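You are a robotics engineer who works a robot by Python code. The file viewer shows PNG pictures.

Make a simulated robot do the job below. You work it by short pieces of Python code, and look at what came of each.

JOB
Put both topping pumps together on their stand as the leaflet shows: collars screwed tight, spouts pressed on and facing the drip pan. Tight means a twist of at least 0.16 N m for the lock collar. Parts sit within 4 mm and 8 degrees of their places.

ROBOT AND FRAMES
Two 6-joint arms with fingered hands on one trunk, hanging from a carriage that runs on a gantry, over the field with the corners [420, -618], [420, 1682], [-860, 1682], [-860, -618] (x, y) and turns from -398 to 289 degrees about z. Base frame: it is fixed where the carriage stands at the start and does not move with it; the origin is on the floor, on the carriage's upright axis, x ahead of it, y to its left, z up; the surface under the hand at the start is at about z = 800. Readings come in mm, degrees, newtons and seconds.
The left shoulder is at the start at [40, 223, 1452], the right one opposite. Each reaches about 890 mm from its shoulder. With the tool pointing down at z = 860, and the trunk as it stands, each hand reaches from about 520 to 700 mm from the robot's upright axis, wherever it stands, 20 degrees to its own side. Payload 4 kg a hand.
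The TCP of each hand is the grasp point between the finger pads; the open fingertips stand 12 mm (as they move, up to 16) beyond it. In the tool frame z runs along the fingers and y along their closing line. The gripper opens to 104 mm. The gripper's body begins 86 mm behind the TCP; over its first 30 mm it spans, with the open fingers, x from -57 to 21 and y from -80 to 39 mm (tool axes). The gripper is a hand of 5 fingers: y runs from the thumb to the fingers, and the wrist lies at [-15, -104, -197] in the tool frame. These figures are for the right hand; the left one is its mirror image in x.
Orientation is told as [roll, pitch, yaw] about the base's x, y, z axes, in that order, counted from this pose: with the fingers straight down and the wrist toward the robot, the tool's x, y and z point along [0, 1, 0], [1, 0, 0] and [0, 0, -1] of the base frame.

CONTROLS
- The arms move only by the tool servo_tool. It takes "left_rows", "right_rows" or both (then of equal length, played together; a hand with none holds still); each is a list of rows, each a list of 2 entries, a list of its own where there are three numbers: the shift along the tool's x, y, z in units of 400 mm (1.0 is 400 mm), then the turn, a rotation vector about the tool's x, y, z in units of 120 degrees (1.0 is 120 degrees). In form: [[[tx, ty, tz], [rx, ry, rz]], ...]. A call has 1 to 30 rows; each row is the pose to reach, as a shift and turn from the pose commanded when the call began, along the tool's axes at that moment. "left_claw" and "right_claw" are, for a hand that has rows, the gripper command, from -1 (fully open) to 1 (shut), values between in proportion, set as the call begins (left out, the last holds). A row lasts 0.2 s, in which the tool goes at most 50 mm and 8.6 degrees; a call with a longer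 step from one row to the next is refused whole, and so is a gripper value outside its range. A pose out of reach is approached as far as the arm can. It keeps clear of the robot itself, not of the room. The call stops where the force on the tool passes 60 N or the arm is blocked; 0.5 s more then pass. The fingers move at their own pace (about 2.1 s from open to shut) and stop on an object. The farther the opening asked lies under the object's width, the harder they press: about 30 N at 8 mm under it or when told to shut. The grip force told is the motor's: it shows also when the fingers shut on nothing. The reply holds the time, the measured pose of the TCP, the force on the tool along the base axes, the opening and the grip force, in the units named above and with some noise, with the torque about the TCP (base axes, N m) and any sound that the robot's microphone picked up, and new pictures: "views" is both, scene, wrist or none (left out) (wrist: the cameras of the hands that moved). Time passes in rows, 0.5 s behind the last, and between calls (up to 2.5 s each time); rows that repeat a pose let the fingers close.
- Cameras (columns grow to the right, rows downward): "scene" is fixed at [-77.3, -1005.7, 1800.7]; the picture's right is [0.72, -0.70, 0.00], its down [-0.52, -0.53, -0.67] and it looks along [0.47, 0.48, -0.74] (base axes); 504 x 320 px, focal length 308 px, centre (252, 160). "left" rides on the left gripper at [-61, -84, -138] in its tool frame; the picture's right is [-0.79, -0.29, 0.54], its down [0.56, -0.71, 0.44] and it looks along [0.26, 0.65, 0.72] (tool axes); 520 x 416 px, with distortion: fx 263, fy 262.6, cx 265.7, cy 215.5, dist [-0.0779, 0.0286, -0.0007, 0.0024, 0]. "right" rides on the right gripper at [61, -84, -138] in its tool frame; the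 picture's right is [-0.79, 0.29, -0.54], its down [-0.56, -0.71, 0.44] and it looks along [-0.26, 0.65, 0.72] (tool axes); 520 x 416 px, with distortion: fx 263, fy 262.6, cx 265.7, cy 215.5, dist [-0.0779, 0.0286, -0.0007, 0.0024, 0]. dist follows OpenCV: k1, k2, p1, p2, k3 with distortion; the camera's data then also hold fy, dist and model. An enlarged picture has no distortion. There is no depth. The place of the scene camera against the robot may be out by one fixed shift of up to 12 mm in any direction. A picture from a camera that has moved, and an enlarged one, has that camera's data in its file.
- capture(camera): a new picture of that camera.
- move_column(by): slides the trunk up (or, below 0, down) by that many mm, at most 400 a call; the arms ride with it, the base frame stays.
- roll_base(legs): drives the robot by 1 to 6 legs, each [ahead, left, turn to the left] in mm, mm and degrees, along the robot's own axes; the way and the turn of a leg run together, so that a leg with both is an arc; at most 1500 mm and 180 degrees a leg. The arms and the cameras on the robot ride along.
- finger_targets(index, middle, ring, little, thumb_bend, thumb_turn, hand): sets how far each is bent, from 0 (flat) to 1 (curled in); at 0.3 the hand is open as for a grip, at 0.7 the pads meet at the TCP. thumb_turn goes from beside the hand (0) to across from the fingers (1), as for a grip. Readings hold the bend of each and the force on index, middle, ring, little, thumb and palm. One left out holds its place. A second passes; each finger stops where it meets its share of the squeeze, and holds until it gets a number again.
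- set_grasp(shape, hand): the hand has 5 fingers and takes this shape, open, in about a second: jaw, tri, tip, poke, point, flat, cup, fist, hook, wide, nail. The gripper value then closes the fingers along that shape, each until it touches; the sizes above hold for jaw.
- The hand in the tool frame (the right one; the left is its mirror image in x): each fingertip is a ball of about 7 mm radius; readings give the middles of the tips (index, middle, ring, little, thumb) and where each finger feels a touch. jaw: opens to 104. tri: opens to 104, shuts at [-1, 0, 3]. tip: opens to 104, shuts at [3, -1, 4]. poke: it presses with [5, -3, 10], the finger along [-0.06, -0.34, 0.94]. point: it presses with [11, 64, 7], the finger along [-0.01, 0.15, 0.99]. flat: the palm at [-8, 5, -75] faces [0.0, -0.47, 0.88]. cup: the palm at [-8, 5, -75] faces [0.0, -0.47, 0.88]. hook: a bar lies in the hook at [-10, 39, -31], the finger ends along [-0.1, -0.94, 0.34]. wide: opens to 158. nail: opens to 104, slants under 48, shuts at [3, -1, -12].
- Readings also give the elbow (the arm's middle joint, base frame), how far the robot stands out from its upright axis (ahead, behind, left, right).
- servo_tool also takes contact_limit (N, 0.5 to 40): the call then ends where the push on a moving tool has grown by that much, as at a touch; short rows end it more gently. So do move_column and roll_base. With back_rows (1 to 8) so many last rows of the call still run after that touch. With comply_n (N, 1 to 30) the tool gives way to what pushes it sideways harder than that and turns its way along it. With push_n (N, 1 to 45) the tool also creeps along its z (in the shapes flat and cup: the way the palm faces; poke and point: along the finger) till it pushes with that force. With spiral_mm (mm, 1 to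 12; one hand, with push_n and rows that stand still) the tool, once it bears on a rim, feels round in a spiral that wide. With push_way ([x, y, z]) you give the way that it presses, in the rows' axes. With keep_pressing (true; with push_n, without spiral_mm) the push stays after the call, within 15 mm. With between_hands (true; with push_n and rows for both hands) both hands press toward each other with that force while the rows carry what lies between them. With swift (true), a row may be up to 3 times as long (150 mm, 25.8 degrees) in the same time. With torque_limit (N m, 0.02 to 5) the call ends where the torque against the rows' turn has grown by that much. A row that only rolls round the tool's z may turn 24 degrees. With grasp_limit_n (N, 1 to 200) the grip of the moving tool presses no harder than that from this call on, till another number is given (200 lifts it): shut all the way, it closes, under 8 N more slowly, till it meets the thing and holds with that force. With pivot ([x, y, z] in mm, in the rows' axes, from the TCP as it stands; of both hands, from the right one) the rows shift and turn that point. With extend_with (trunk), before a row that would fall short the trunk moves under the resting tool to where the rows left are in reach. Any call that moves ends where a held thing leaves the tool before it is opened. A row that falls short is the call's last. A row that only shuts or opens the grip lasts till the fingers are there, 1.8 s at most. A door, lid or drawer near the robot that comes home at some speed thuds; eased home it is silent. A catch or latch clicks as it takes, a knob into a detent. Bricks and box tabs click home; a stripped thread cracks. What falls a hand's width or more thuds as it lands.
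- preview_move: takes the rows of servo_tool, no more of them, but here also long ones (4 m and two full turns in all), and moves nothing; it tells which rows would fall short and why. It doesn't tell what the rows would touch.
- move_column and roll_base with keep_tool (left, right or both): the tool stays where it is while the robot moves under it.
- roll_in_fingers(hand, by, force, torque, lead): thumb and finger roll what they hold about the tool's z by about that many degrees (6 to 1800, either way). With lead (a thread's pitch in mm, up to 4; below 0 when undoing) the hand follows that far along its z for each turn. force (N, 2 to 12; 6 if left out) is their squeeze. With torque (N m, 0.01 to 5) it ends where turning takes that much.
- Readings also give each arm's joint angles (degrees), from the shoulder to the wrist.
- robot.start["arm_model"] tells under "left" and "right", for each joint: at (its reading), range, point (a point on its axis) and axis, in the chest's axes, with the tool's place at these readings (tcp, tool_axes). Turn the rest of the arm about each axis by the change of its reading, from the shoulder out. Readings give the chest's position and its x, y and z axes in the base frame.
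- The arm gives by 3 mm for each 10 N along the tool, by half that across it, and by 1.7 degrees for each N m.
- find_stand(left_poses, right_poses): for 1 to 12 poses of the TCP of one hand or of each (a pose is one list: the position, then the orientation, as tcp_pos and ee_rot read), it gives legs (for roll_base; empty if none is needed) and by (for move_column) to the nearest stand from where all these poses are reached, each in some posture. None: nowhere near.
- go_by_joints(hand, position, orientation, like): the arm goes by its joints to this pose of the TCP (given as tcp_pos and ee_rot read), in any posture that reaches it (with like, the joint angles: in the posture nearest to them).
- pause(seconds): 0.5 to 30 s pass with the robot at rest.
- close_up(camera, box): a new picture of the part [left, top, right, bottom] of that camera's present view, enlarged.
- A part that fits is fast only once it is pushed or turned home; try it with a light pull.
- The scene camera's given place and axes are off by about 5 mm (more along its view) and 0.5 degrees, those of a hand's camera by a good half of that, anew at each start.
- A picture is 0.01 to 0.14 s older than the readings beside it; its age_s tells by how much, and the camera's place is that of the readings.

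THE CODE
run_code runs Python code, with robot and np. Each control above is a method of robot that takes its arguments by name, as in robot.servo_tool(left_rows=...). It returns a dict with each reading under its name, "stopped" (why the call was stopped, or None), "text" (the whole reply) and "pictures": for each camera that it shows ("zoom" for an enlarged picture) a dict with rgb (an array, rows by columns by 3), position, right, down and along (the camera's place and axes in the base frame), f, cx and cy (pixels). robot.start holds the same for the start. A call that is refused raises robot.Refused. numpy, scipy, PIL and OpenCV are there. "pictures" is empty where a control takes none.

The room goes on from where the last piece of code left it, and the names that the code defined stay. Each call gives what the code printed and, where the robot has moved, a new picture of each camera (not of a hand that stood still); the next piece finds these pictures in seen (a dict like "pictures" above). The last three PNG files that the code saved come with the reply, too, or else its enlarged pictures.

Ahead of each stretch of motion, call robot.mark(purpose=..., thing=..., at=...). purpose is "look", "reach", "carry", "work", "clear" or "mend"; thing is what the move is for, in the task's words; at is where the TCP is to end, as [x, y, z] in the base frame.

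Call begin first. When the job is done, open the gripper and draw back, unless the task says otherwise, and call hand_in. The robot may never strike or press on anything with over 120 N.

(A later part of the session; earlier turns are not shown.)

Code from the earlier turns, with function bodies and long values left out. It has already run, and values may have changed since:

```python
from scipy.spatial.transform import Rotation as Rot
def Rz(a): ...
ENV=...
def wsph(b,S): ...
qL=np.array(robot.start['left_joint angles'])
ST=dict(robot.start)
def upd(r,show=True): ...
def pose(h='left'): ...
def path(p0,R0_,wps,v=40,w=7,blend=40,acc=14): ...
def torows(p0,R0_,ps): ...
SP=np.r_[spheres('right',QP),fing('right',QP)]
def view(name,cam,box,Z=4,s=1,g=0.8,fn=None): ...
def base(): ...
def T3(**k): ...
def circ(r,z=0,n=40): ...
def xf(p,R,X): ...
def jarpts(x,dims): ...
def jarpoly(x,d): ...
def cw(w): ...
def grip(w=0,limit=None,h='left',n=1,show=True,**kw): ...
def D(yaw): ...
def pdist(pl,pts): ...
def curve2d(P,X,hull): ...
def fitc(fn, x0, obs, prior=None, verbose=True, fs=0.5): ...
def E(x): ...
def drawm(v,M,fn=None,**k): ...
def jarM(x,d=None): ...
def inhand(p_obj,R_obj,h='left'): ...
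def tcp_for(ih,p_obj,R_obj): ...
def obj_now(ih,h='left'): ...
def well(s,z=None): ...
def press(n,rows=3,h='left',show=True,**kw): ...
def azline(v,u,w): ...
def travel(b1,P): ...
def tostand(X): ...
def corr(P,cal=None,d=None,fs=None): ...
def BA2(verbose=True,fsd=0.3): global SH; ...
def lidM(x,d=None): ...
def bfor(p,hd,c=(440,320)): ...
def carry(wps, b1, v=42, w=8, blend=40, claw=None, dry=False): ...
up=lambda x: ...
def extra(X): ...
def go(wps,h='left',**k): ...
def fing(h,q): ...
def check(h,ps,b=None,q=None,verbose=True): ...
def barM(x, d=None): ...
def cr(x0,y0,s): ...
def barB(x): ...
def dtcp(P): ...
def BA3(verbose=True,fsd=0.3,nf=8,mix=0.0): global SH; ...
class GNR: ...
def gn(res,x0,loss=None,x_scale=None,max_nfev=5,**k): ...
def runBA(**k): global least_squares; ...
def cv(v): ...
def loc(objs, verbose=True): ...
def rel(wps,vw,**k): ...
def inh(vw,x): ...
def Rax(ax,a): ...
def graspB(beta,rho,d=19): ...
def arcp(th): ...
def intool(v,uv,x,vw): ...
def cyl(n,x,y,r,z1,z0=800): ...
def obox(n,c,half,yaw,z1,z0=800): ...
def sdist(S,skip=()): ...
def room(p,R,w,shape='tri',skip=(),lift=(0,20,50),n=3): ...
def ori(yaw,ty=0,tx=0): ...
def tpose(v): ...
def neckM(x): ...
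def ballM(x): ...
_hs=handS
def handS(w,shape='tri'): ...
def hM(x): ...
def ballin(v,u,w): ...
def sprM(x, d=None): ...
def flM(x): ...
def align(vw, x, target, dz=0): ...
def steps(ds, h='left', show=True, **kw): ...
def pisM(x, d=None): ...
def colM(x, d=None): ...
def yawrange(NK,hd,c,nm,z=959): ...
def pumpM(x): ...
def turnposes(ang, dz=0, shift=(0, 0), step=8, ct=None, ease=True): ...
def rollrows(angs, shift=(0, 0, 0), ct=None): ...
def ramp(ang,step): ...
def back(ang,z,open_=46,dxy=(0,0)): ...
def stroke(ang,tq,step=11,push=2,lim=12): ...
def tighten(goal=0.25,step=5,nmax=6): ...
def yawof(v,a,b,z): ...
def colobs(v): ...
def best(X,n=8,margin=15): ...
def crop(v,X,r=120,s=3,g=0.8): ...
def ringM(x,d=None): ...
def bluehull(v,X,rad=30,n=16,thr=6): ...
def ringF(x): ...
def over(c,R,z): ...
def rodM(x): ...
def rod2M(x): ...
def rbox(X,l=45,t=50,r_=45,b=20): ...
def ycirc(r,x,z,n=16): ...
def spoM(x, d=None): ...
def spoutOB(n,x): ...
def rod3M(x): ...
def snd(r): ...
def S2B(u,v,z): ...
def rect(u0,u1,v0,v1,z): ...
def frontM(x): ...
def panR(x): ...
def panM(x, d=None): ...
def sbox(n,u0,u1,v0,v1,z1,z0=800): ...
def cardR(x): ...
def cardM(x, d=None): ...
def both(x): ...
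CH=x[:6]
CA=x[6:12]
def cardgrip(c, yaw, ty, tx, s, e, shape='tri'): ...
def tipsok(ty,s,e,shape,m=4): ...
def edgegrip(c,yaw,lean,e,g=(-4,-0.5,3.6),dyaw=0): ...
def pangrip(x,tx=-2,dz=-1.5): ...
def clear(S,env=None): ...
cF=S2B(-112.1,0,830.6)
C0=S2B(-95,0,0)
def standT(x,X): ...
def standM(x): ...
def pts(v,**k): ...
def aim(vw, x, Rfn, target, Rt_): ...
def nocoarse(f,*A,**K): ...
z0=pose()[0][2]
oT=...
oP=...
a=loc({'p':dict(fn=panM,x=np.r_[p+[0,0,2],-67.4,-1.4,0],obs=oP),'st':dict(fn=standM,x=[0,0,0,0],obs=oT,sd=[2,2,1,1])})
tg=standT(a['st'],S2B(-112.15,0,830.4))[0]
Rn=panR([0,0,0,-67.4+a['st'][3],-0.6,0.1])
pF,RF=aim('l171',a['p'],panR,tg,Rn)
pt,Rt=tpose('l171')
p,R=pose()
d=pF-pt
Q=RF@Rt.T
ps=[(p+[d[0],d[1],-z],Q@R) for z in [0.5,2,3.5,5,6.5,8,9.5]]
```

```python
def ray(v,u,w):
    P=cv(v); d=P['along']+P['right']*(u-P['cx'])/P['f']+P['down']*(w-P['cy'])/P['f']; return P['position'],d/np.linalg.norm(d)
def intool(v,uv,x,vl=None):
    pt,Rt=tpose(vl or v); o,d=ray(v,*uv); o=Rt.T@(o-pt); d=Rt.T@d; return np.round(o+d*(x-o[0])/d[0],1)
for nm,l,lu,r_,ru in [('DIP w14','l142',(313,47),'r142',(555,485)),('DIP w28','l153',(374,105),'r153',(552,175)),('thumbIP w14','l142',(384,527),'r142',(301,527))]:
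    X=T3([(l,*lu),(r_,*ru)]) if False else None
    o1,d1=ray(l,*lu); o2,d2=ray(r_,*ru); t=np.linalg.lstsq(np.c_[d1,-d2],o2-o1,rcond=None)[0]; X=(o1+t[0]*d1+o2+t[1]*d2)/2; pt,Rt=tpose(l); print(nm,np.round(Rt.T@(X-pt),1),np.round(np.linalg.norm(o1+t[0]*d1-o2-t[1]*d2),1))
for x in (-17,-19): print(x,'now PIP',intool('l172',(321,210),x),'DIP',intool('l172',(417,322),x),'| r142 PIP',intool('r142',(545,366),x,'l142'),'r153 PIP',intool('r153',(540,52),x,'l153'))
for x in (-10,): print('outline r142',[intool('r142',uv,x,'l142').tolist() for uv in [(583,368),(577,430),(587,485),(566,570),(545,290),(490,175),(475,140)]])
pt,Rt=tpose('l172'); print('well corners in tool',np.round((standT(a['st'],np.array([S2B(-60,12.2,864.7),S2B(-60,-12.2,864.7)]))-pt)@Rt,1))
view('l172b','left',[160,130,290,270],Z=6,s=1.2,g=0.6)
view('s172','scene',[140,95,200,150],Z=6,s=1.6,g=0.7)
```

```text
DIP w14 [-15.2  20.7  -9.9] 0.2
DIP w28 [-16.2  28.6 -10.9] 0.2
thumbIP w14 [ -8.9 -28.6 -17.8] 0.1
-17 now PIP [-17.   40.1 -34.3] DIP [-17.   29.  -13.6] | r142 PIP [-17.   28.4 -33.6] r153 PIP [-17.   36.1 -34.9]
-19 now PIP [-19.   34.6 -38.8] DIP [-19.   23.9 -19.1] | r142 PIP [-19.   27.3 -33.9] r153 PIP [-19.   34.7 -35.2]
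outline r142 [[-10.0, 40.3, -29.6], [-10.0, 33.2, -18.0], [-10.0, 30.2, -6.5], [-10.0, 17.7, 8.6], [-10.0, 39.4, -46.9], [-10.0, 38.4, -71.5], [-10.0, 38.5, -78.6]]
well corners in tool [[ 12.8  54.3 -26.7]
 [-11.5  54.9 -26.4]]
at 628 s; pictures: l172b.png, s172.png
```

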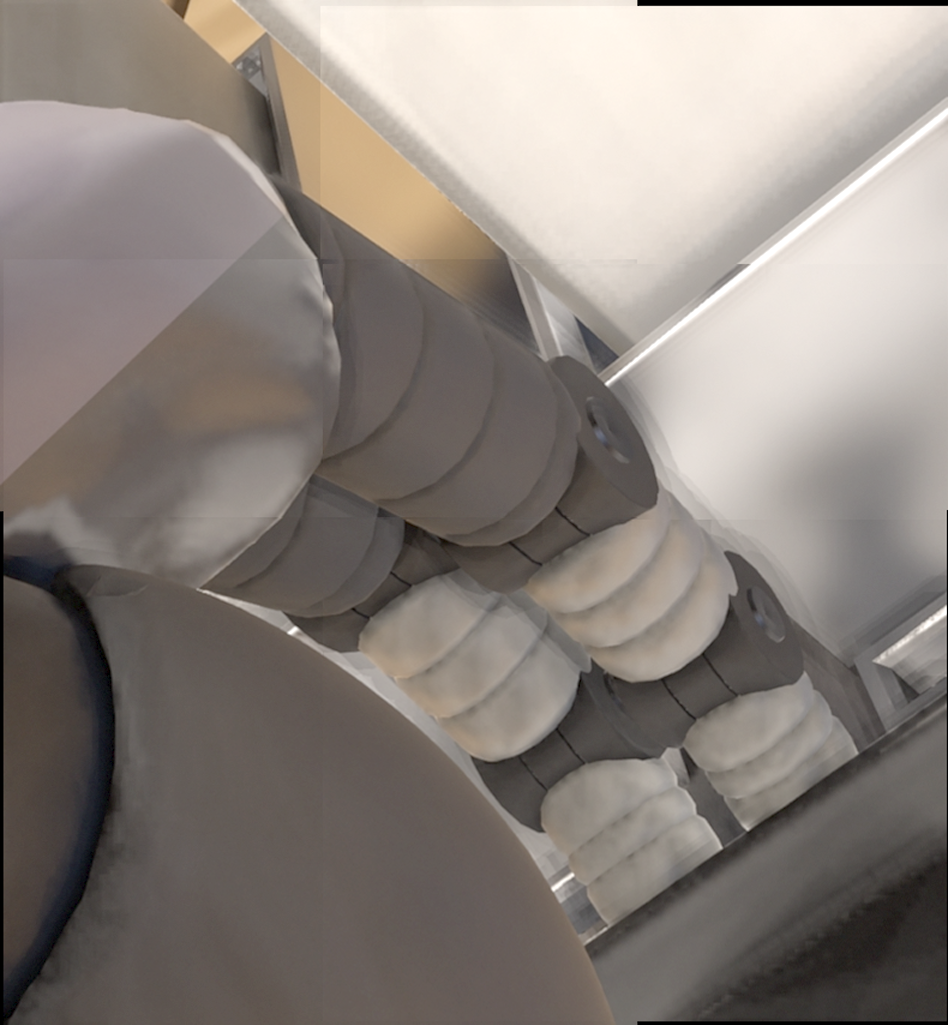

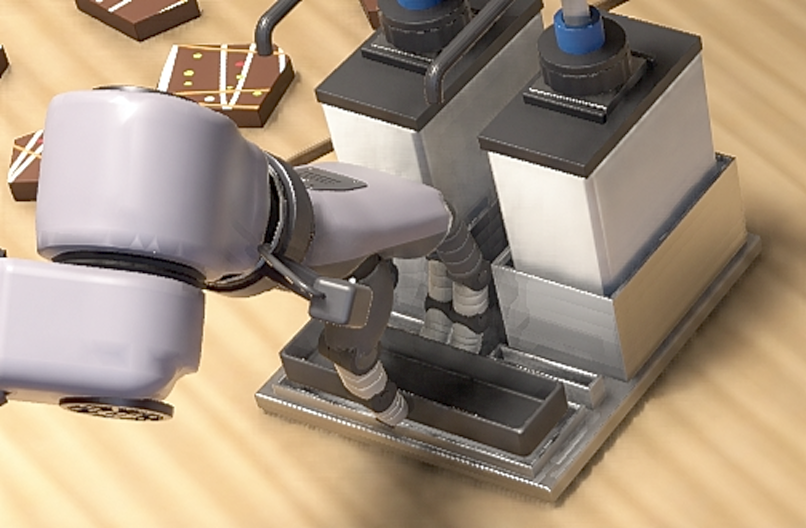

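```python
_hs_old=_hs
def _hs(w,shape='tri'):
    S=_hs_old(w,shape).copy()
    m=(S[:,0]>5)&(S[:,0]<13)&(S[:,1]>12)&(S[:,3]<=11.01); S[m,1]+=np.interp(-S[m,2],[-4,10,35,80],[0,3,9,14])
    m=(S[:,0]<-5)&(S[:,1]>12)&(S[:,3]<=11.01); S[m,1]+=np.interp(-S[m,2],[-4,10,35,80],[0,0,3,12])
    m=(S[:,0]>26)&(S[:,1]>7.9)&(S[:,3]<=10.01); S[m,1]+=9
    m=(S[:,1]>5)&(S[:,3]>=15); S[m,1]+=10
    return S
pt,Rt=tpose('l172'); print(room(pt,Rt,34,lift=(0,),n=4,skip=('plate',)))
oT=pts('l172',Rbl=(475,347),Rbr=(744,152),Rfr=(777,191),Pfr=(984,450),Pfr0=(994,469),Pfl=(174,938),wRfr0=(759,139),Pbr=(800,237))+pts('r172',wRfr=(728,127),Pfl=(249,585),Pfr=(801,381),Pfl0=(255,602))
oP=[('l172','H',[(752,211),(767,214),(830,293),(902,375),(931,423),(928,448),(800,529),(670,608),(550,685),(225,882),(195,897),(125,889),(112,874),(104,790),(480,397),(600,313),(735,219)]),
('r172','H',[(735,268),(746,276),(782,366),(773,378),(657,418),(552,456),(447,494),(347,529),(272,560),(261,555),(240,512),(240,446),(250,434),(338,401),(428,368),(538,331),(628,301),(723,269)])]
p,R=pose()
a=loc({'p':dict(fn=panM,x=np.r_[p+[0,0,2],-67.4,-1.4,0],obs=oP),'st':dict(fn=standM,x=[0,0,0,0],obs=oT,sd=[2,2,1,1])})
Rn=panR([0,0,0,-67.4+a['st'][3],6,0.0]); tg=standT(a['st'],S2B(-112.2,0,821.5))[0]+Rn@[0,0,17.6]
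pF,RF=aim('l172',a['p'],panR,tg,Rn); pt,Rt=tpose('l172'); d=pF-pt; Q=RF@Rt.T; print(d,d@Rz(22.6),np.degrees(Rot.from_matrix(Q).as_rotvec()))
for dz in [0,-4,-6]: print(room(pF+[0,0,dz]-a['st'][:3],RF,34,lift=(0,),n=4,skip=('plate',)))
```

```text
[(3.0, 'wellL'), (5.0, 'slotR'), (5.1, 'slotL'), (8.0, 'wellR')]
   big res p r172 H [ 1.   1.1  0.  -0.5  0.3  0.4  0.5  0.9 -0.4  0.1  0.4  0.6  0.2 -0.3 -0.8 -0.4 -0.1  0.2]
   big res st l172 PPfl [1.1 0.2]
p [402.17, 20.53, 838.2, -67.87, -0.34, 0.04] sd [0.66, 0.64, 0.61, 0.26, 0.63, 0.27]
st [0.89, -0.6, 0.07, -0.41] sd [0.66, 0.64, 0.58, 0.14]
[-0.7  0.4  0.9] [-0.5  0.7  0.9] [ 2.3 -5.9  0.1]
[(7.4, 'slotL'), (8.1, 'wellL'), (8.6, 'slotR'), (12.2, 'jarL')]
[(4.6, 'slotL'), (6.0, 'slotR'), (7.4, 'wellL'), (12.2, 'jarL')]
[(3.4, 'slotL'), (5.0, 'slotR'), (6.8, 'wellL'), (12.2, 'jarL')]
at 628 s; pictures: none, as the robot has not moved
```

```python
p,R=pose(); rv=Rot.from_matrix(Q).as_rotvec()
ps=[(p+d*0.5,Rot.from_rotvec(rv*0.5).as_matrix()@R),(p+d,Q@R)]
r=upd(robot.servo_tool(left_rows=torows(p,R,ps)))
z0=pose()[0][2]
r=steps([[0,0,-z] for z in [1.5,3,4.5,6,7]],contact_limit=2.5); print(z0-pose()[0][2])
view('l173','left',[170,140,420,365],Z=5,s=0.85)
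view('r173','right',rbox(cF,55,45,55,30),Z=6,s=1.5)
```

```text
t 629.4 stop: None
  left [401.7, 24.8, 836.2] [-0.2, -9.2, 21.0] F [0.4, -0.4, -0.4] T [0.03, -0.01, 0.0] w 34.1 g 12.5 ff [5.7, 6.7, 0.1, 0.0, 12.5, 0.1]
  | left_touch: [[-8.3, 19.2, 4.3], [9.4, 19.3, 4.3], -, -, [1.3, -21.0, 2.3]]
  | left joints allow a turn about the tool's z of: [220.0, -110.0]
t 631.0 stop: stopped in row 5 (left hand): the force on the tool changed by as much as was asked; the commanded pose now lies on the row's line, as far along as the tool got
  left [401.3, 22.5, 833.8] [-0.3, -9.1, 21.1] F [0.6, -0.6, -0.1] T [-0.02, 0.02, 0.0] w 34.1 g 12.0 ff [5.9, 6.7, 0.1, 0.0, 12.9, 0.1]
  | left_touch: [[-8.5, 18.7, 3.9], [9.5, 19.6, 3.6], -, -, [1.1, -21.5, 3.4]]
  | left joints allow a turn about the tool's z of: [220.0, -110.0]
  | stopped in row 5 (left hand): the force on the tool changed by as much as was asked; the commanded pose now lies on the row's line, as far along as the tool got
2.400000000000091
[159.9 250.4]
at 631 s; pictures: scene, left, l173.png, r173.png
```

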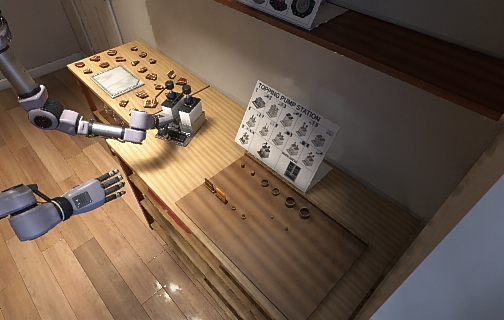

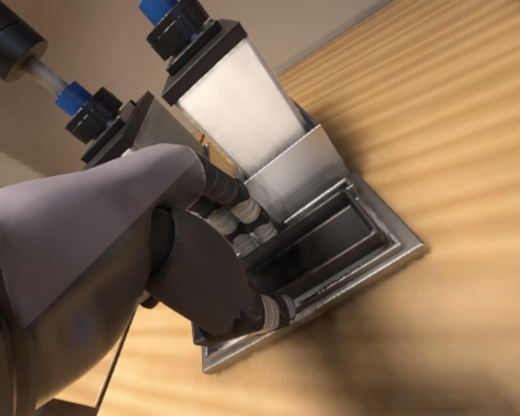

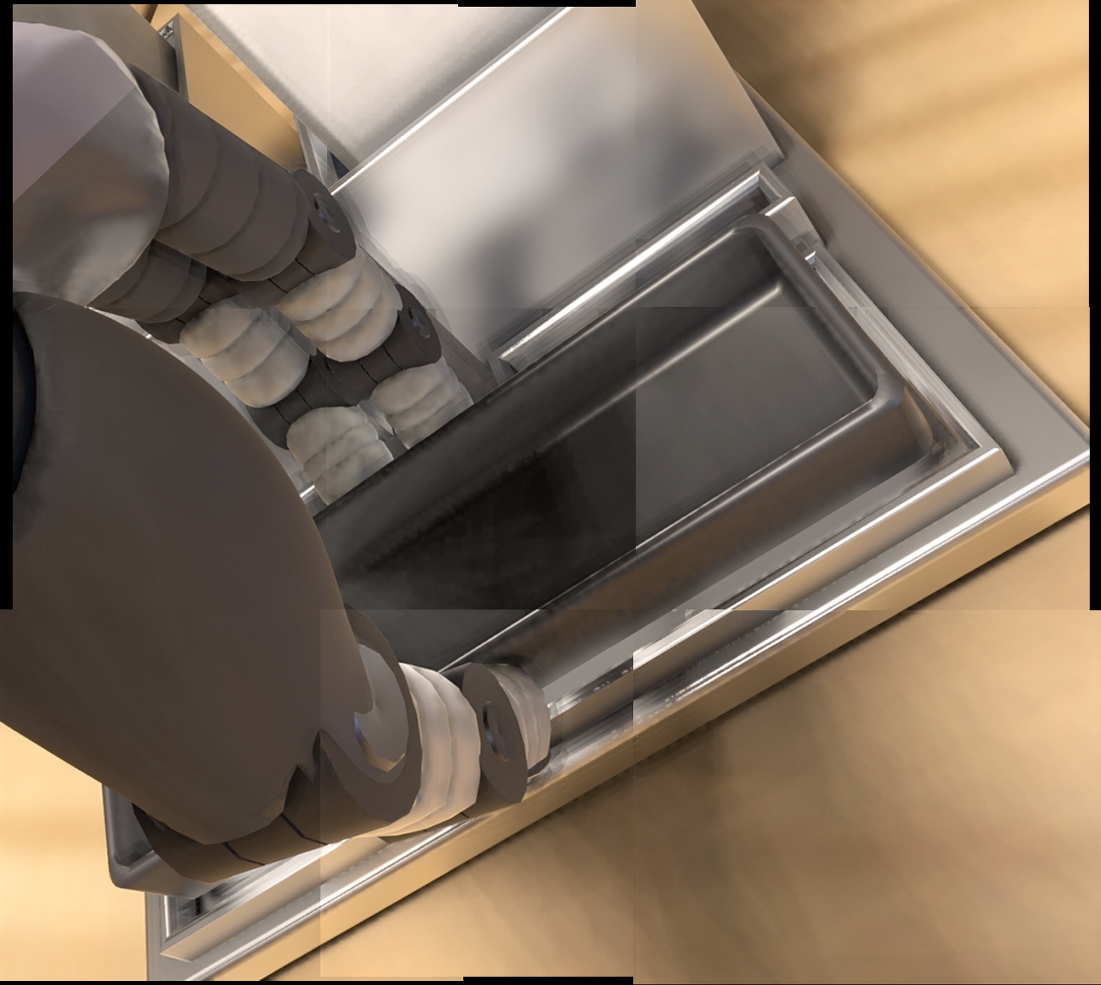

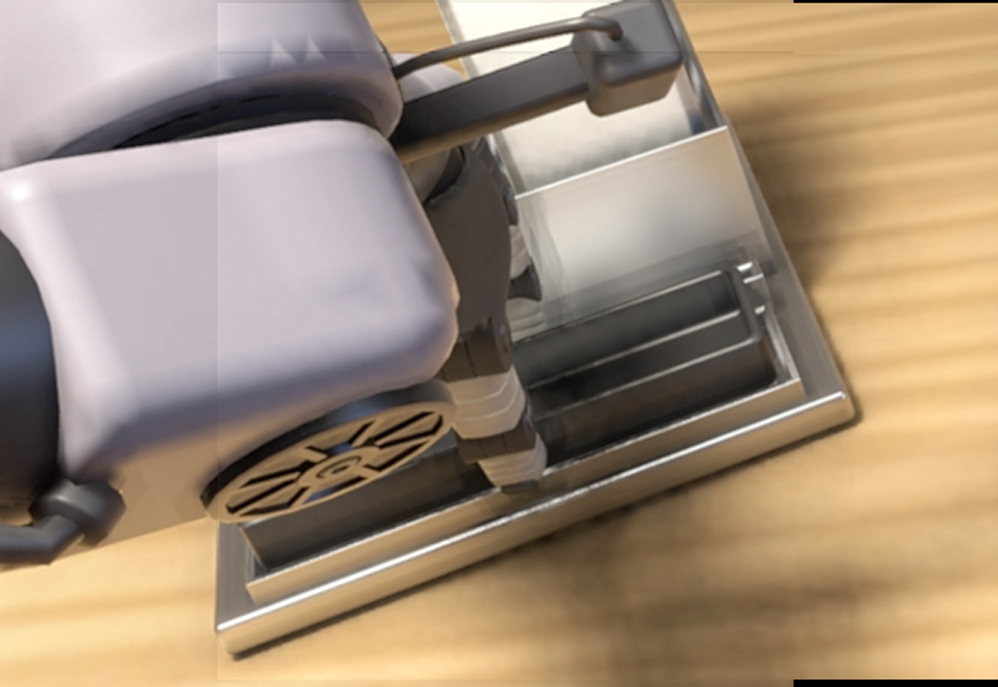

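```python
oT=pts('l173',Rbl=(489,357),Rbr=(765,162),Rfr=(795,198),Pfr=(1001,448),Pfr0=(1014,472),Pfl=(159,952),wRfr0=(783,157),Pbr=(820,247))+pts('r173',wRfr=(728,127),Pfl=(249,585),Pfr=(801,381),Pfl0=(255,602))
oP=[('l173','H',[(752,213),(767,216),(830,295),(902,377),(932,425),(929,449),(800,531),(670,610),(550,687),(225,883),(195,898),(125,890),(112,875),(104,790),(480,398),(600,314),(735,220)]),
('r173','H',[(728,268),(738,276),(777,374),(769,387),(657,426),(560,460),(447,501),(347,537),(272,566),(258,558),(243,528),(540,333),(628,301),(716,270)])]
p,R=pose()
a=loc({'p':dict(fn=panM,x=np.r_[p+[0,0,2],-67.4,6,0],obs=oP),'st':dict(fn=standM,x=[0,0,0,0],obs=oT,sd=[2,2,1,1])})
B=(panM(a['p'])['bot']-C0-a['st'][:3])@Rz(a['st'][3])+C0; Bs=tostand(B); print(np.round(Bs[[2,7,12,17]],1)); print(Bs.min(0),Bs.max(0))
M={**panM(a['p']),**{k:v for k,v in standM(a['st']).items() if k[0]!='P'}}
drawm('l173',M,'a.png',crop=[80,120,1080,980])
view('l173b','left',[180,315,250,385],Z=6,s=1.6,g=0.7)
```

```text
big res p r173 H [ 0.5  1.5  0.4 -0.8 -0.1  0.5  0.7  1.1  0.4 -0.   0.4  0.2 -0.1 -0.1]
p [401.96, 22.18, 835.87, -67.72, 4.3, -0.19] sd [0.69, 0.65, 0.64, 0.33, 0.94, 0.37]
st [-0.32, -0.94, 0.41, -0.25] sd [0.67, 0.64, 0.6, 0.15]
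[[ -91.7  -68.   819.6]
 [ -91.6   69.5  819.1]
 [-128.9   69.5  816.3]
 [-129.   -67.9  816.7]]
[-130.2  -69.2  816.2] [-90.3  70.8 819.6]
at 631 s; pictures: a.png, l173b.png
```

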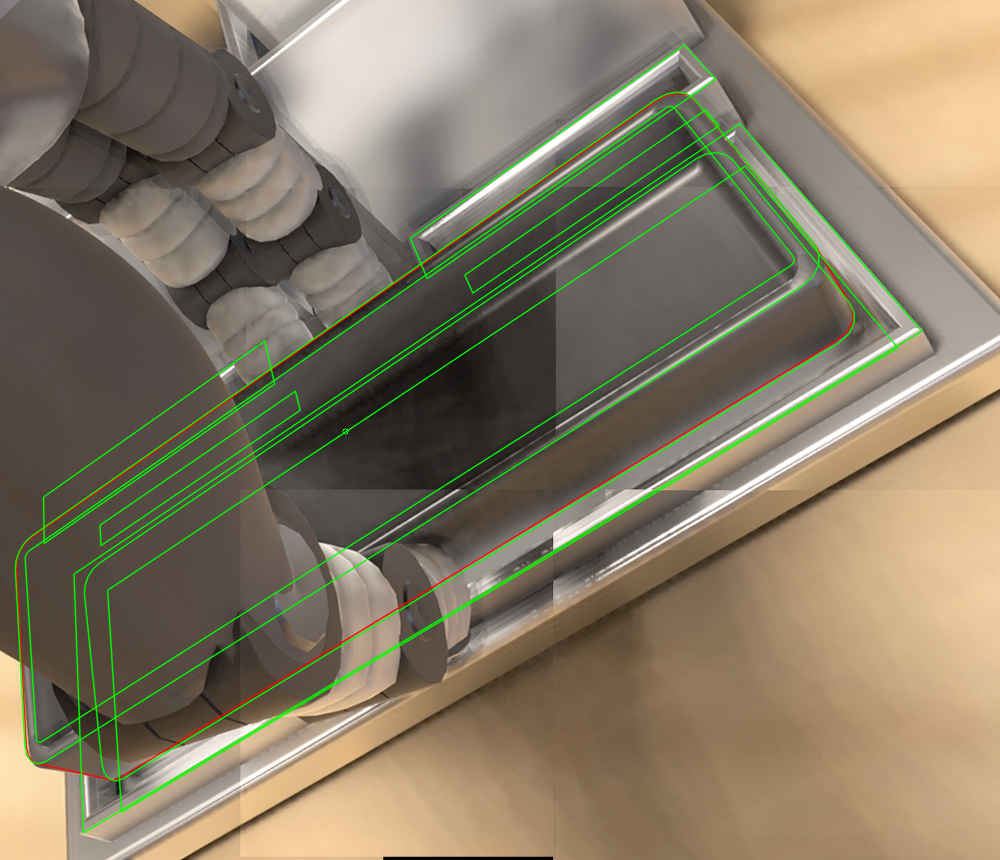

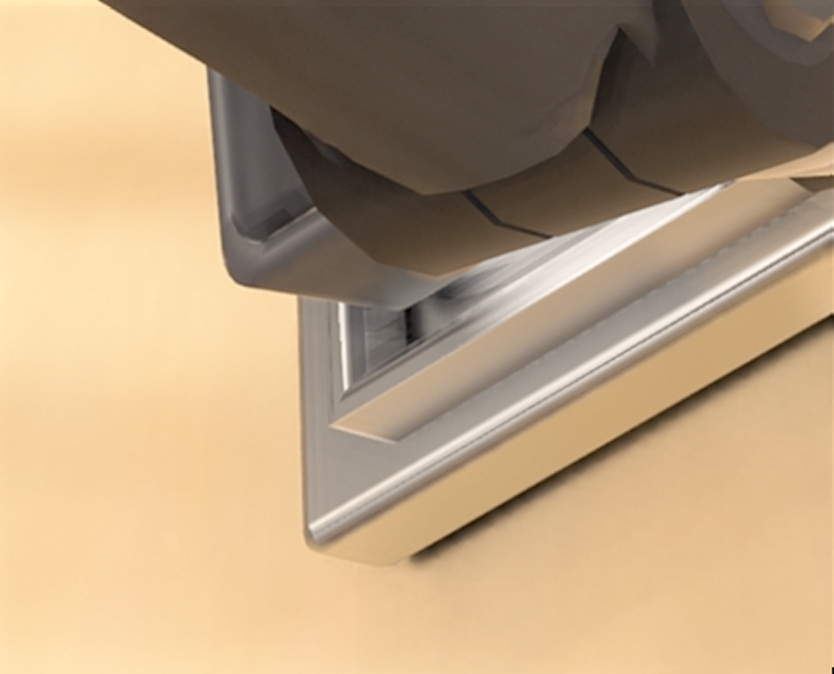

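```python
z0=pose()[0][2]; d=Rz(22.6)@[-1.7,-0.6,0]
r=steps([d+[0,0,-z] for z in [0.5,2,3.5,4.5]],contact_limit=3); print(z0-pose()[0][2])
view('l174','left',[170,140,420,365],Z=5,s=0.85)
view('s174','scene',[140,95,200,150],Z=6,s=1.6,g=0.7)
```

```text
t 632.7 stop: stopped in row 4 (left hand): the force on the tool changed by as much as was asked; the commanded pose now lies on the row's line, as far along as the tool got
  left [399.0, 21.7, 831.5] [-0.3, -9.1, 21.1] F [-0.7, -0.2, 1.5] T [0.04, 0.02, 0.05] w 34.1 g 11.4 ff [5.6, 6.5, 0.0, 0.1, 13.6, 0.0]
  | left_touch: [[-7.4, 18.7, 4.5], [10.1, 19.6, 4.4], -, -, [1.2, -21.0, 4.3]]
  | left joints allow a turn about the tool's z of: [220.0, -110.0]
  | stopped in row 4 (left hand): the force on the tool changed by as much as was asked; the commanded pose now lies on the row's line, as far along as the tool got
2.2999999999999545
at 633 s; pictures: scene, left, l174.png, s174.png
```

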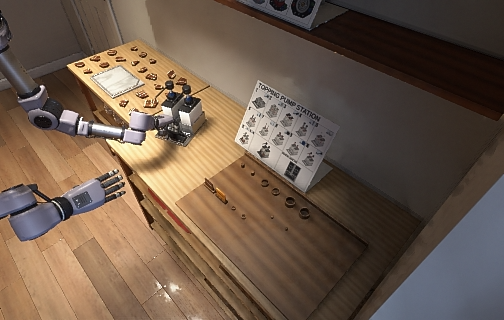

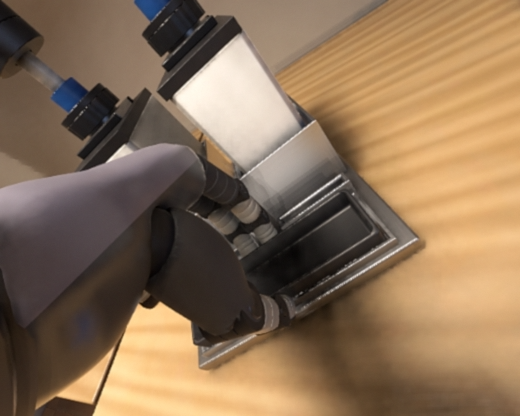

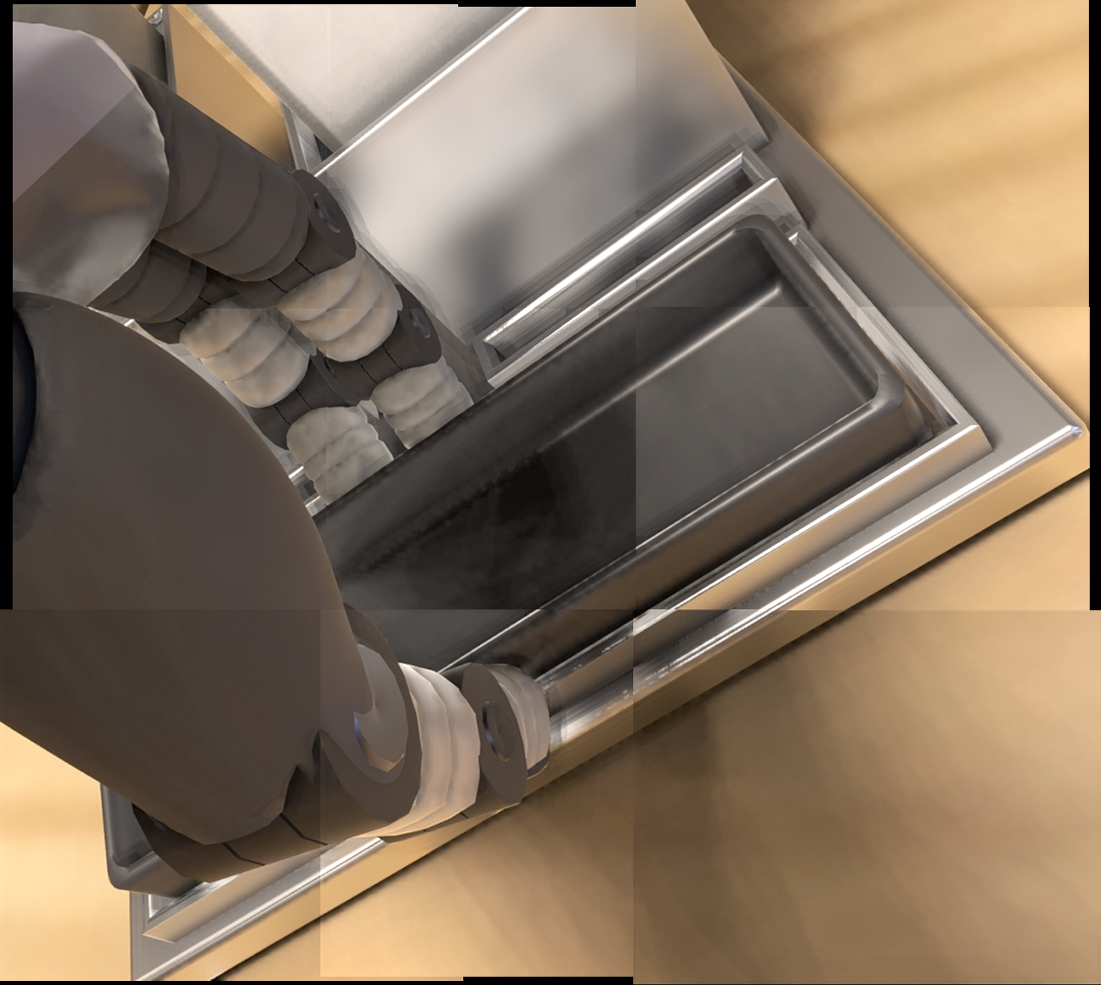

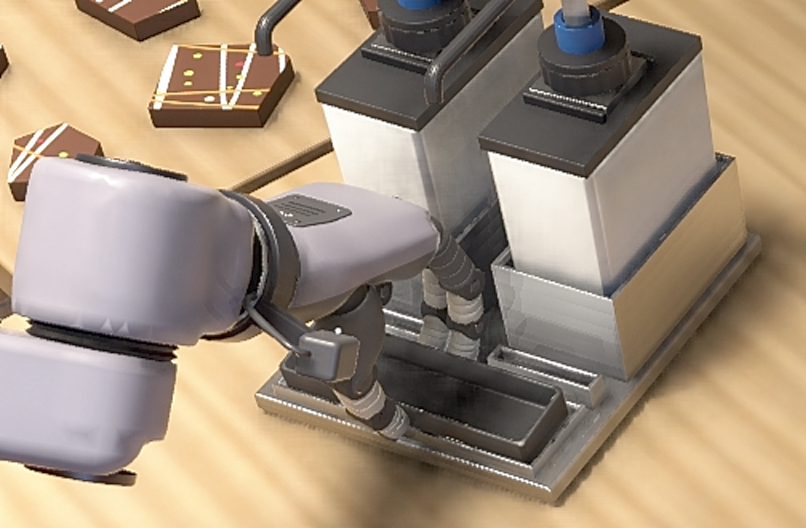

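```python
sbox('panS',-132,-92,-70,70,830.6)
SL=S2B(-78.06,45.9,862.5); SR=S2B(-78.06,-45.9,862.5)
def ikpath(R1,p1,b,n=6,q=None):
    R0=ori(b[2]); rv=Rot.from_matrix(R1@R0.T).as_rotvec()
    return [(p1+[0,0,60*(1-t)],Rot.from_rotvec(rv*t).as_matrix()@R0) for t in np.linspace(0,1,n)]
sv={k:ENV.pop(k) for k in list(ENV) if k[0]=='@'}
for nm,c,yaw in [('CH',CH[:3],0),('SL',SL,22.6)]:
    p_,R_=edgegrip(c,yaw,50,8)
    for hd in [-30,-45,-60,-75]:
        for cc in [(455,350),(520,300),(500,420)]:
            b=bfor(c,hd,cc); print(nm,hd,cc,b[:2],clear(wsph(b,SP))[0],end=' '); check('left',ikpath(R_,p_,b),b,q=qL)
ENV.update(sv)
```

```text
CH -30 (455, 350) [-235.2 -411.5] 207.0 check left n 6 ikerr 0.1 margin 34 dq 30 j2min 11 clear (72.0, 'table', 17) q [ -13.7   14.8    0.    92.    46.8  -23.  -100.5]
CH -30 (520, 300) [-266.5 -335.7] 270.0 check left n 6 ikerr 0.1 margin 25 dq 27 j2min 2 clear (72.0, 'table', 17) q [ -3.2   6.    0.   83.8  37.2 -25.8 -99.6]
CH -30 (500, 420) [-309.2 -449.6] 172.0 check left n 6 ikerr 0.1 margin 43 dq 32 j2min 20 clear (72.0, 'table', 17) q [  -4.5   23.5    0.    80.4   65.1  -24.4 -111.3]
CH -45 (455, 350) [-235.4 -261.7] 322.0 check left n 6 ikerr 0.1 margin 29 dq 30 j2min 6 clear (72.0, 'table', 17) q [-12.9   5.5   0.   86.7   5.1 -14.7 -62.7]
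CH -45 (520, 300) [-246.  -180.4] 329.0 check left n 6 ikerr 0.1 margin 21 dq 20 j2min -2 clear (72.0, 'table', 17) q [ -2.4  -1.6   0.   76.6  -4.5 -15.1 -60.1]
CH -45 (500, 420) [-316.7 -279.3] 314.0 check left n 6 ikerr 0.1 margin 37 dq 23 j2min 14 clear (72.0, 'table', 17) q [ -4.6  14.4   0.   78.5  23.  -15.3 -72.3]
CH -60 (455, 350) [-196.8 -116.9] 362.0 check left n 6 ikerr 0.1 margin 25 dq 33 j2min 2 clear (72.0, 'table', 17) q [-10.8   3.8   0.   74.6 -61.7 -13.5   9.5]
CH -60 (520, 300) [-186.   -35.6] 354.0 check left n 6 ikerr 0.1 margin 19 dq 32 j2min -4 clear (72.0, 'table', 17) q [ -0.2  -1.9   0.   64.1 -69.9 -15.2  12.4]
CH -60 (500, 420) [-279.9 -112.9] 426.0 check left n 6 ikerr 0.2 margin 33 dq 35 j2min 10 clear (72.0, 'table', 17) q [ -2.4  11.    0.   65.  -50.9  -9.9   5. ]
CH -75 (455, 350) [-122.   13.] 375.0 check left n 6 ikerr 0.2 margin 22 dq 30 j2min -1 clear (72.0, 'table', 17) q [ -7.1  -0.2   0.   70.9 -73.  -27.1  24.5]
CH -75 (520, 300) [-90.5  88.7] 354.0 check left n 6 ikerr 0.2 margin 17 dq 25 j2min -6 clear (72.0, 'table', 17) q [  4.1  -5.1   0.   58.4 -80.9 -29.4  28.6]
CH -75 (500, 420) [-201.2   38.3] 435.0 check left n 6 ikerr 0.2 margin 30 dq 30 j2min 7 clear (72.0, 'table', 17) q [  1.1   7.6   0.   61.4 -66.2 -23.3  24.5]
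SL -30 (455, 350) [-153.     1.9] 237.0 check left n 6 ikerr 0.1 margin 26 dq 30 j2min 3 clear (72.0, 'table', 17) q [-11.8   3.6   0.   79.1 -33.1 -10.5 -23. ]
SL -30 (520, 300) [-184.3   77.7] 248.0 check left n 6 ikerr 0.2 margin 20 dq 23 j2min -3 clear (72.0, 'table', 17) q [ -1.4  -2.    0.   68.  -46.5 -10.9 -14.8]
SL -30 (500, 420) [-227.   -36.2] 267.0 check left n 6 ikerr 0.1 margin 34 dq 23 j2min 11 clear (72.0, 'table', 17) q [ -3.5  11.    0.   72.6  -9.1 -11.  -40.4]
SL -45 (455, 350) [-153.2  151.8] 271.0 check left n 6 ikerr 0.2 margin 23 dq 30 j2min 0 clear (72.0, 'table', 17) q [ -9.1   1.9   0.   72.9 -69.3 -20.2  19.1]
SL -45 (520, 300) [-163.8  233.1] 277.0 check left n 6 ikerr 0.2 margin 18 dq 28 j2min -5 clear (72.0, 'table', 17) q [  1.7  -3.5   0.   61.5 -77.2 -22.2  22.3]
SL -45 (500, 420) [-234.5  134.1] 321.0 check left n 6 ikerr 0.1 margin 32 dq 34 j2min 9 clear (72.0, 'table', 17) q [ -0.9   9.6   0.   63.2 -62.2 -16.3  18.7]
SL -60 (455, 350) [-114.6  296.6] 304.0 check left n 6 ikerr 0.2 margin 21 dq 30 j2min -2 clear (72.0, 'table', 17) q [ -4.5  -2.1   0.   68.3 -75.2 -34.4  28.8]
SL -60 (520, 300) [-103.8  377.9] 297.0 check left n 6 ikerr 0.2 margin 16 dq 22 j2min -7 clear (72.0, 'table', 17) q [  7.1  -6.7   0.   54.4 -82.8 -36.8  33.8]
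SL -60 (500, 420) [-197.7  300.5] 363.0 check left n 6 ikerr 0.2 margin 29 dq 26 j2min 6 clear (72.0, 'table', 17) q [  3.6   5.6   0.   58.8 -68.6 -30.5  29.1]
SL -75 (455, 350) [-39.8 426.4] 319.0 check left n 6 ikerr 0.1 margin 18 dq 30 j2min -5 clear (72.0, 'table', 17) q [  1.9  -5.1   0.   61.2 -77.  -48.6  36.7]
SL -75 (520, 300) [ -8.4 502.2] 298.0 check left n 6 ikerr 0.1 margin 14 dq 20 j2min -9 clear (72.0, 'table', 17) q [ 14.9  -8.9   0.   43.4 -83.5 -51.2  43.8]
SL -75 (500, 420) [-119.1  451.8] 373.0 check left n 6 ikerr 0.2 margin 26 dq 23 j2min 3 clear (72.0, 'table', 17) q [ 10.3   2.5   0.   51.  -71.1 -44.2  37.6]
at 633 s; pictures: none, as the robot has not moved
```

```python
sv={k:ENV.pop(k) for k in list(ENV) if k[0]=='@'}
def ikpath2(R1,p1,b,yaw):
    return [(p1+[0,0,80],ori(y)) for y in np.linspace(b[2],yaw-90,5)]+[(p1+[0,0,80*(1-t)],Rax(Rz(yaw)[:,1],-50*t)@ori(yaw-90)) for t in np.linspace(0,1,6)]
for nm,c,yaw,hds in [('CH',CH[:3],0,[-20,-25,-30]),('CA',CA[:3],0,[-25,-30,-35]),('SL',SL,22.6,[0,-5,-10]),('SR',SR,22.6,[0,-10])]:
    p_,R_=edgegrip(c,yaw,50,8)
    for hd in hds:
        for cc in [(480,320),(520,340),(540,380)]:
            b=bfor(c,hd,cc); print(nm,hd,cc,b[:2],clear(wsph(b,SP))[:2],end=' '); check('left',ikpath2(R_,p_,b,yaw),b,q=qL)
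ENV.update(sv)
P=cv('r173'); b=base(); print('right cam base-rel',Rz(-b[2])@(P['position']-np.r_[b[:2],0]))
```

```text
CH -20 (480, 320) [-226.6 -472.4] (158.0, 'side') check left n 11 ikerr 0.2 margin 28 dq 25 j2min 9 clear (72.0, 'table', 17) q [  -8.8   15.5    0.    89.3   59.1  -31.4 -115.6]
CH -20 (520, 340) [-271.1 -477.6] (153.0, 'side') check left n 11 ikerr 0.2 margin 28 dq 19 j2min 11 clear (72.0, 'table', 17) q [  -1.4   17.     0.    81.3   63.4  -32.9 -119. ]
CH -20 (540, 380) [-303.5 -508.3] (123.0, 'side') check left n 11 ikerr 0.1 margin 29 dq 21 j2min 16 clear (72.0, 'table', 17) q [   3.7   21.4    0.    73.5   72.7  -34.2 -125.6]
CH -25 (480, 320) [-236.4 -423.1] (201.0, 'sill') check left n 11 ikerr 0.2 margin 31 dq 25 j2min 9 clear (72.0, 'table', 17) q [  -9.5   12.6    0.    89.8   50.4  -28.  -108. ]
CH -25 (520, 340) [-281.1 -424.3] (200.0, 'sill') check left n 11 ikerr 0.2 margin 31 dq 18 j2min 11 clear (72.0, 'table', 17) q [  -2.3   14.5    0.    82.3   54.9  -29.1 -111.1]
CH -25 (540, 380) [-316.1 -452.1] (173.0, 'side') check left n 11 ikerr 0.2 margin 32 dq 19 j2min 16 clear (72.0, 'table', 17) q [   2.5   19.2    0.    75.5   64.7  -29.9 -117.4]
CH -30 (480, 320) [-241.8 -373. ] (238.0, 'sill') check left n 11 ikerr 0.2 margin 32 dq 25 j2min 9 clear (72.0, 'table', 17) q [ -9.8   9.6   0.   89.6  40.6 -24.8 -99.4]
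CH -30 (520, 340) [-286.5 -370.4] (240.0, 'sill') check left n 11 ikerr 0.2 margin 34 dq 18 j2min 11 clear (72.0, 'table', 17) q [  -2.8   11.7    0.    82.5   45.2  -25.6 -102.2]
CH -30 (540, 380) [-323.8 -395. ] (220.0, 'sill') check left n 11 ikerr 0.2 margin 34 dq 19 j2min 16 clear (72.0, 'table', 17) q [   1.7   16.6    0.    76.5   55.1  -26.1 -108.1]
CA -25 (480, 320) [-236.2 -494.9] (130.0, 'side') check left n 11 ikerr 0.2 margin 31 dq 25 j2min 9 clear (72.0, 'table', 17) q [  -9.5   12.6    0.    89.8   50.4  -28.  -108. ]
CA -25 (520, 340) [-280.9 -496.2] (129.0, 'side') check left n 11 ikerr 0.2 margin 31 dq 18 j2min 11 clear (72.0, 'table', 17) q [  -2.3   14.5    0.    82.3   54.9  -29.1 -111.1]
CA -25 (540, 380) [-316. -524.] (101.0, 'side') check left n 11 ikerr 0.2 margin 32 dq 19 j2min 16 clear (72.0, 'table', 17) q [   2.5   19.2    0.    75.5   64.7  -29.9 -117.4]
CA -30 (480, 320) [-241.6 -444.9] (177.0, 'side') check left n 11 ikerr 0.2 margin 32 dq 25 j2min 9 clear (72.0, 'table', 17) q [ -9.8   9.6   0.   89.7  40.6 -24.8 -99.4]
CA -30 (520, 340) [-286.3 -442.2] (180.0, 'side') check left n 11 ikerr 0.2 margin 34 dq 18 j2min 11 clear (72.0, 'table', 17) q [  -2.8   11.7    0.    82.5   45.2  -25.6 -102.2]
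CA -30 (540, 380) [-323.6 -466.9] (155.0, 'side') check left n 11 ikerr 0.2 margin 34 dq 19 j2min 16 clear (72.0, 'table', 17) q [   1.7   16.6    0.    76.5   55.1  -26.1 -108.1]
CA -35 (480, 320) [-242.7 -394.6] (220.0, 'sill') check left n 11 ikerr 0.2 margin 30 dq 25 j2min 7 clear (72.0, 'table', 17) q [ -9.8   6.5   0.   88.7  29.5 -21.7 -89.7]
CA -35 (520, 340) [-286.9 -388. ] (225.0, 'sill') check left n 11 ikerr 0.1 margin 32 dq 18 j2min 9 clear (72.0, 'table', 17) q [ -2.9   8.8   0.   81.9  34.  -22.3 -92.1]
CA -35 (540, 380) [-326.3 -409.3] (208.0, 'sill') check left n 11 ikerr 0.2 margin 37 dq 19 j2min 14 clear (72.0, 'table', 17) q [  1.3  13.9   0.   76.6  43.9 -22.6 -97.6]
SL 0 (480, 320) [ -64.  -242.5] (227.0, 'table') check left n 11 ikerr 0.2 margin 30 dq 25 j2min 9 clear (72.0, 'table', 17) q [  -9.2   14.     0.    89.7   54.7  -29.6 -111.7]
SL 0 (520, 340) [-104.  -262.5] (228.0, 'table') check left n 11 ikerr 0.2 margin 30 dq 19 j2min 11 clear (72.0, 'table', 17) q [  -1.9   15.7    0.    81.9   59.1  -30.9 -115. ]
SL 0 (540, 380) [-124.  -302.5] (228.0, 'table') check left n 11 ikerr 0.2 margin 30 dq 20 j2min 16 clear (72.0, 'table', 17) q [   3.    20.3    0.    74.7   68.7  -31.9 -121.4]
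SL -5 (480, 320) [ -90.1 -199.4] (228.0, 'table') check left n 11 ikerr 0.2 margin 32 dq 25 j2min 9 clear (72.0, 'table', 17) q [  -9.7   11.     0.    89.9   45.4  -26.3 -103.6]
SL -5 (520, 340) [-131.7 -215.9] (228.0, 'table') check left n 11 ikerr 0.2 margin 33 dq 18 j2min 11 clear (72.0, 'table', 17) q [  -2.6   13.     0.    82.6   50.   -27.3 -106.6]
SL -5 (540, 380) [-155.1 -254. ] (228.0, 'table') check left n 11 ikerr 0.2 margin 33 dq 19 j2min 16 clear (72.0, 'table', 17) q [   2.    17.9    0.    76.2   59.9  -27.9 -112.6]
SL -10 (480, 320) [-112.3 -154.3] (228.0, 'table') check left n 11 ikerr 0.2 margin 31 dq 25 j2min 8 clear (72.0, 'table', 17) q [ -9.8   8.    0.   89.3  35.  -23.2 -94.5]
SL -10 (520, 340) [-155.1 -167. ] (228.0, 'table') check left n 11 ikerr 0.1 margin 33 dq 18 j2min 10 clear (72.0, 'table', 17) q [ -2.9  10.2   0.   82.3  39.5 -23.9 -97.1]
SL -10 (540, 380) [-181.8 -202.9] (228.0, 'table') check left n 11 ikerr 0.2 margin 36 dq 18 j2min 15 clear (72.0, 'table', 17) q [   1.5   15.2    0.    76.7   49.4  -24.2 -102.8]
SR 0 (480, 320) [ -28.8 -327.2] (227.0, 'table') check left n 11 ikerr 0.2 margin 30 dq 25 j2min 9 clear (72.0, 'table', 17) q [  -9.2   14.     0.    89.7   54.7  -29.6 -111.7]
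SR 0 (520, 340) [ -68.8 -347.2] (227.0, 'table') check left n 11 ikerr 0.2 margin 30 dq 19 j2min 11 clear (72.0, 'table', 17) q [  -1.9   15.7    0.    81.9   59.1  -30.9 -115. ]
SR 0 (540, 380) [ -88.8 -387.2] (228.0, 'table') check left n 11 ikerr 0.2 margin 30 dq 20 j2min 16 clear (72.0, 'table', 17) q [   3.    20.3    0.    74.7   68.7  -31.9 -121.4]
SR -10 (480, 320) [ -77. -239.] (228.0, 'table') check left n 11 ikerr 0.2 margin 31 dq 25 j2min 8 clear (72.0, 'table', 17) q [ -9.8   8.    0.   89.3  35.  -23.2 -94.5]
SR -10 (520, 340) [-119.9 -251.8] (228.0, 'table') check left n 11 ikerr 0.1 margin 33 dq 18 j2min 10 clear (72.0, 'table', 17) q [ -2.9  10.2   0.   82.3  39.5 -23.9 -97.1]
SR -10 (540, 380) [-146.5 -287.7] (228.0, 'table') check left n 11 ikerr 0.2 margin 36 dq 18 j2min 15 clear (72.0, 'table', 17) q [   1.5   15.2    0.    76.7   49.4  -24.2 -102.8]
right cam base-rel [ 184.9 -182.9 1167. ]
at 633 s; pictures: none, as the robot has not moved
```

```python
robot.mark(purpose='clear',thing='drip pan',at=[345,-2,900])
r=grip(44,n=2); print(snd(r))
p,R=pose(); R2=ori(15,0,0)
wps=[(p+[0,0,12],R),(p+Rz(22.6)@[-4,0,26],R),(np.array([345,-5,900.]),R2)]
ps=path(p,R,wps,22,6,6,8); print(min(room(q,Rq,46,lift=(0,),n=1,skip=('plate','panS'))[0] for q,Rq in ps))
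r=nocoarse(go,wps,v=22,w=6,blend=6,acc=8)
view('l175','left',[200,100,420,300],Z=5,s=0.9)
view('r175','right',rbox(cF,55,45,55,30),Z=6,s=1.5)
view('s175','scene',[140,95,200,150],Z=6,s=1.6,g=0.7)
```

```text
t 634.4 stop: None
  left [399.0, 21.7, 831.1] [-0.3, -9.3, 21.0] F [0.8, 0.2, 0.2] T [0.0, 0.01, 0.01] w 43.8 g 0.0 ff [0.0, 0.0, 0.0, 0.1, 0.1, 0.0]
  | left joints allow a turn about the tool's z of: [220.0, -110.0]
[]
(6.6, 'slotL')
t 636.2 stop: None
  left [347.7, -6.8, 897.9] [0.2, 0.1, 14.7] F [0.6, -0.3, -0.9] T [0.01, 0.02, -0.02] w 44.2 g 0.1 ff [0.0, 0.0, 0.0, 0.0, 0.0, 0.1]
  | left joints allow a turn about the tool's z of: [180.0, -100.0]
   err [ 2.7 -1.8 -2.1] ang 0.37
[160.  250.3]
at 636 s; pictures: scene, left, l175.png, r175.png, s175.png
```

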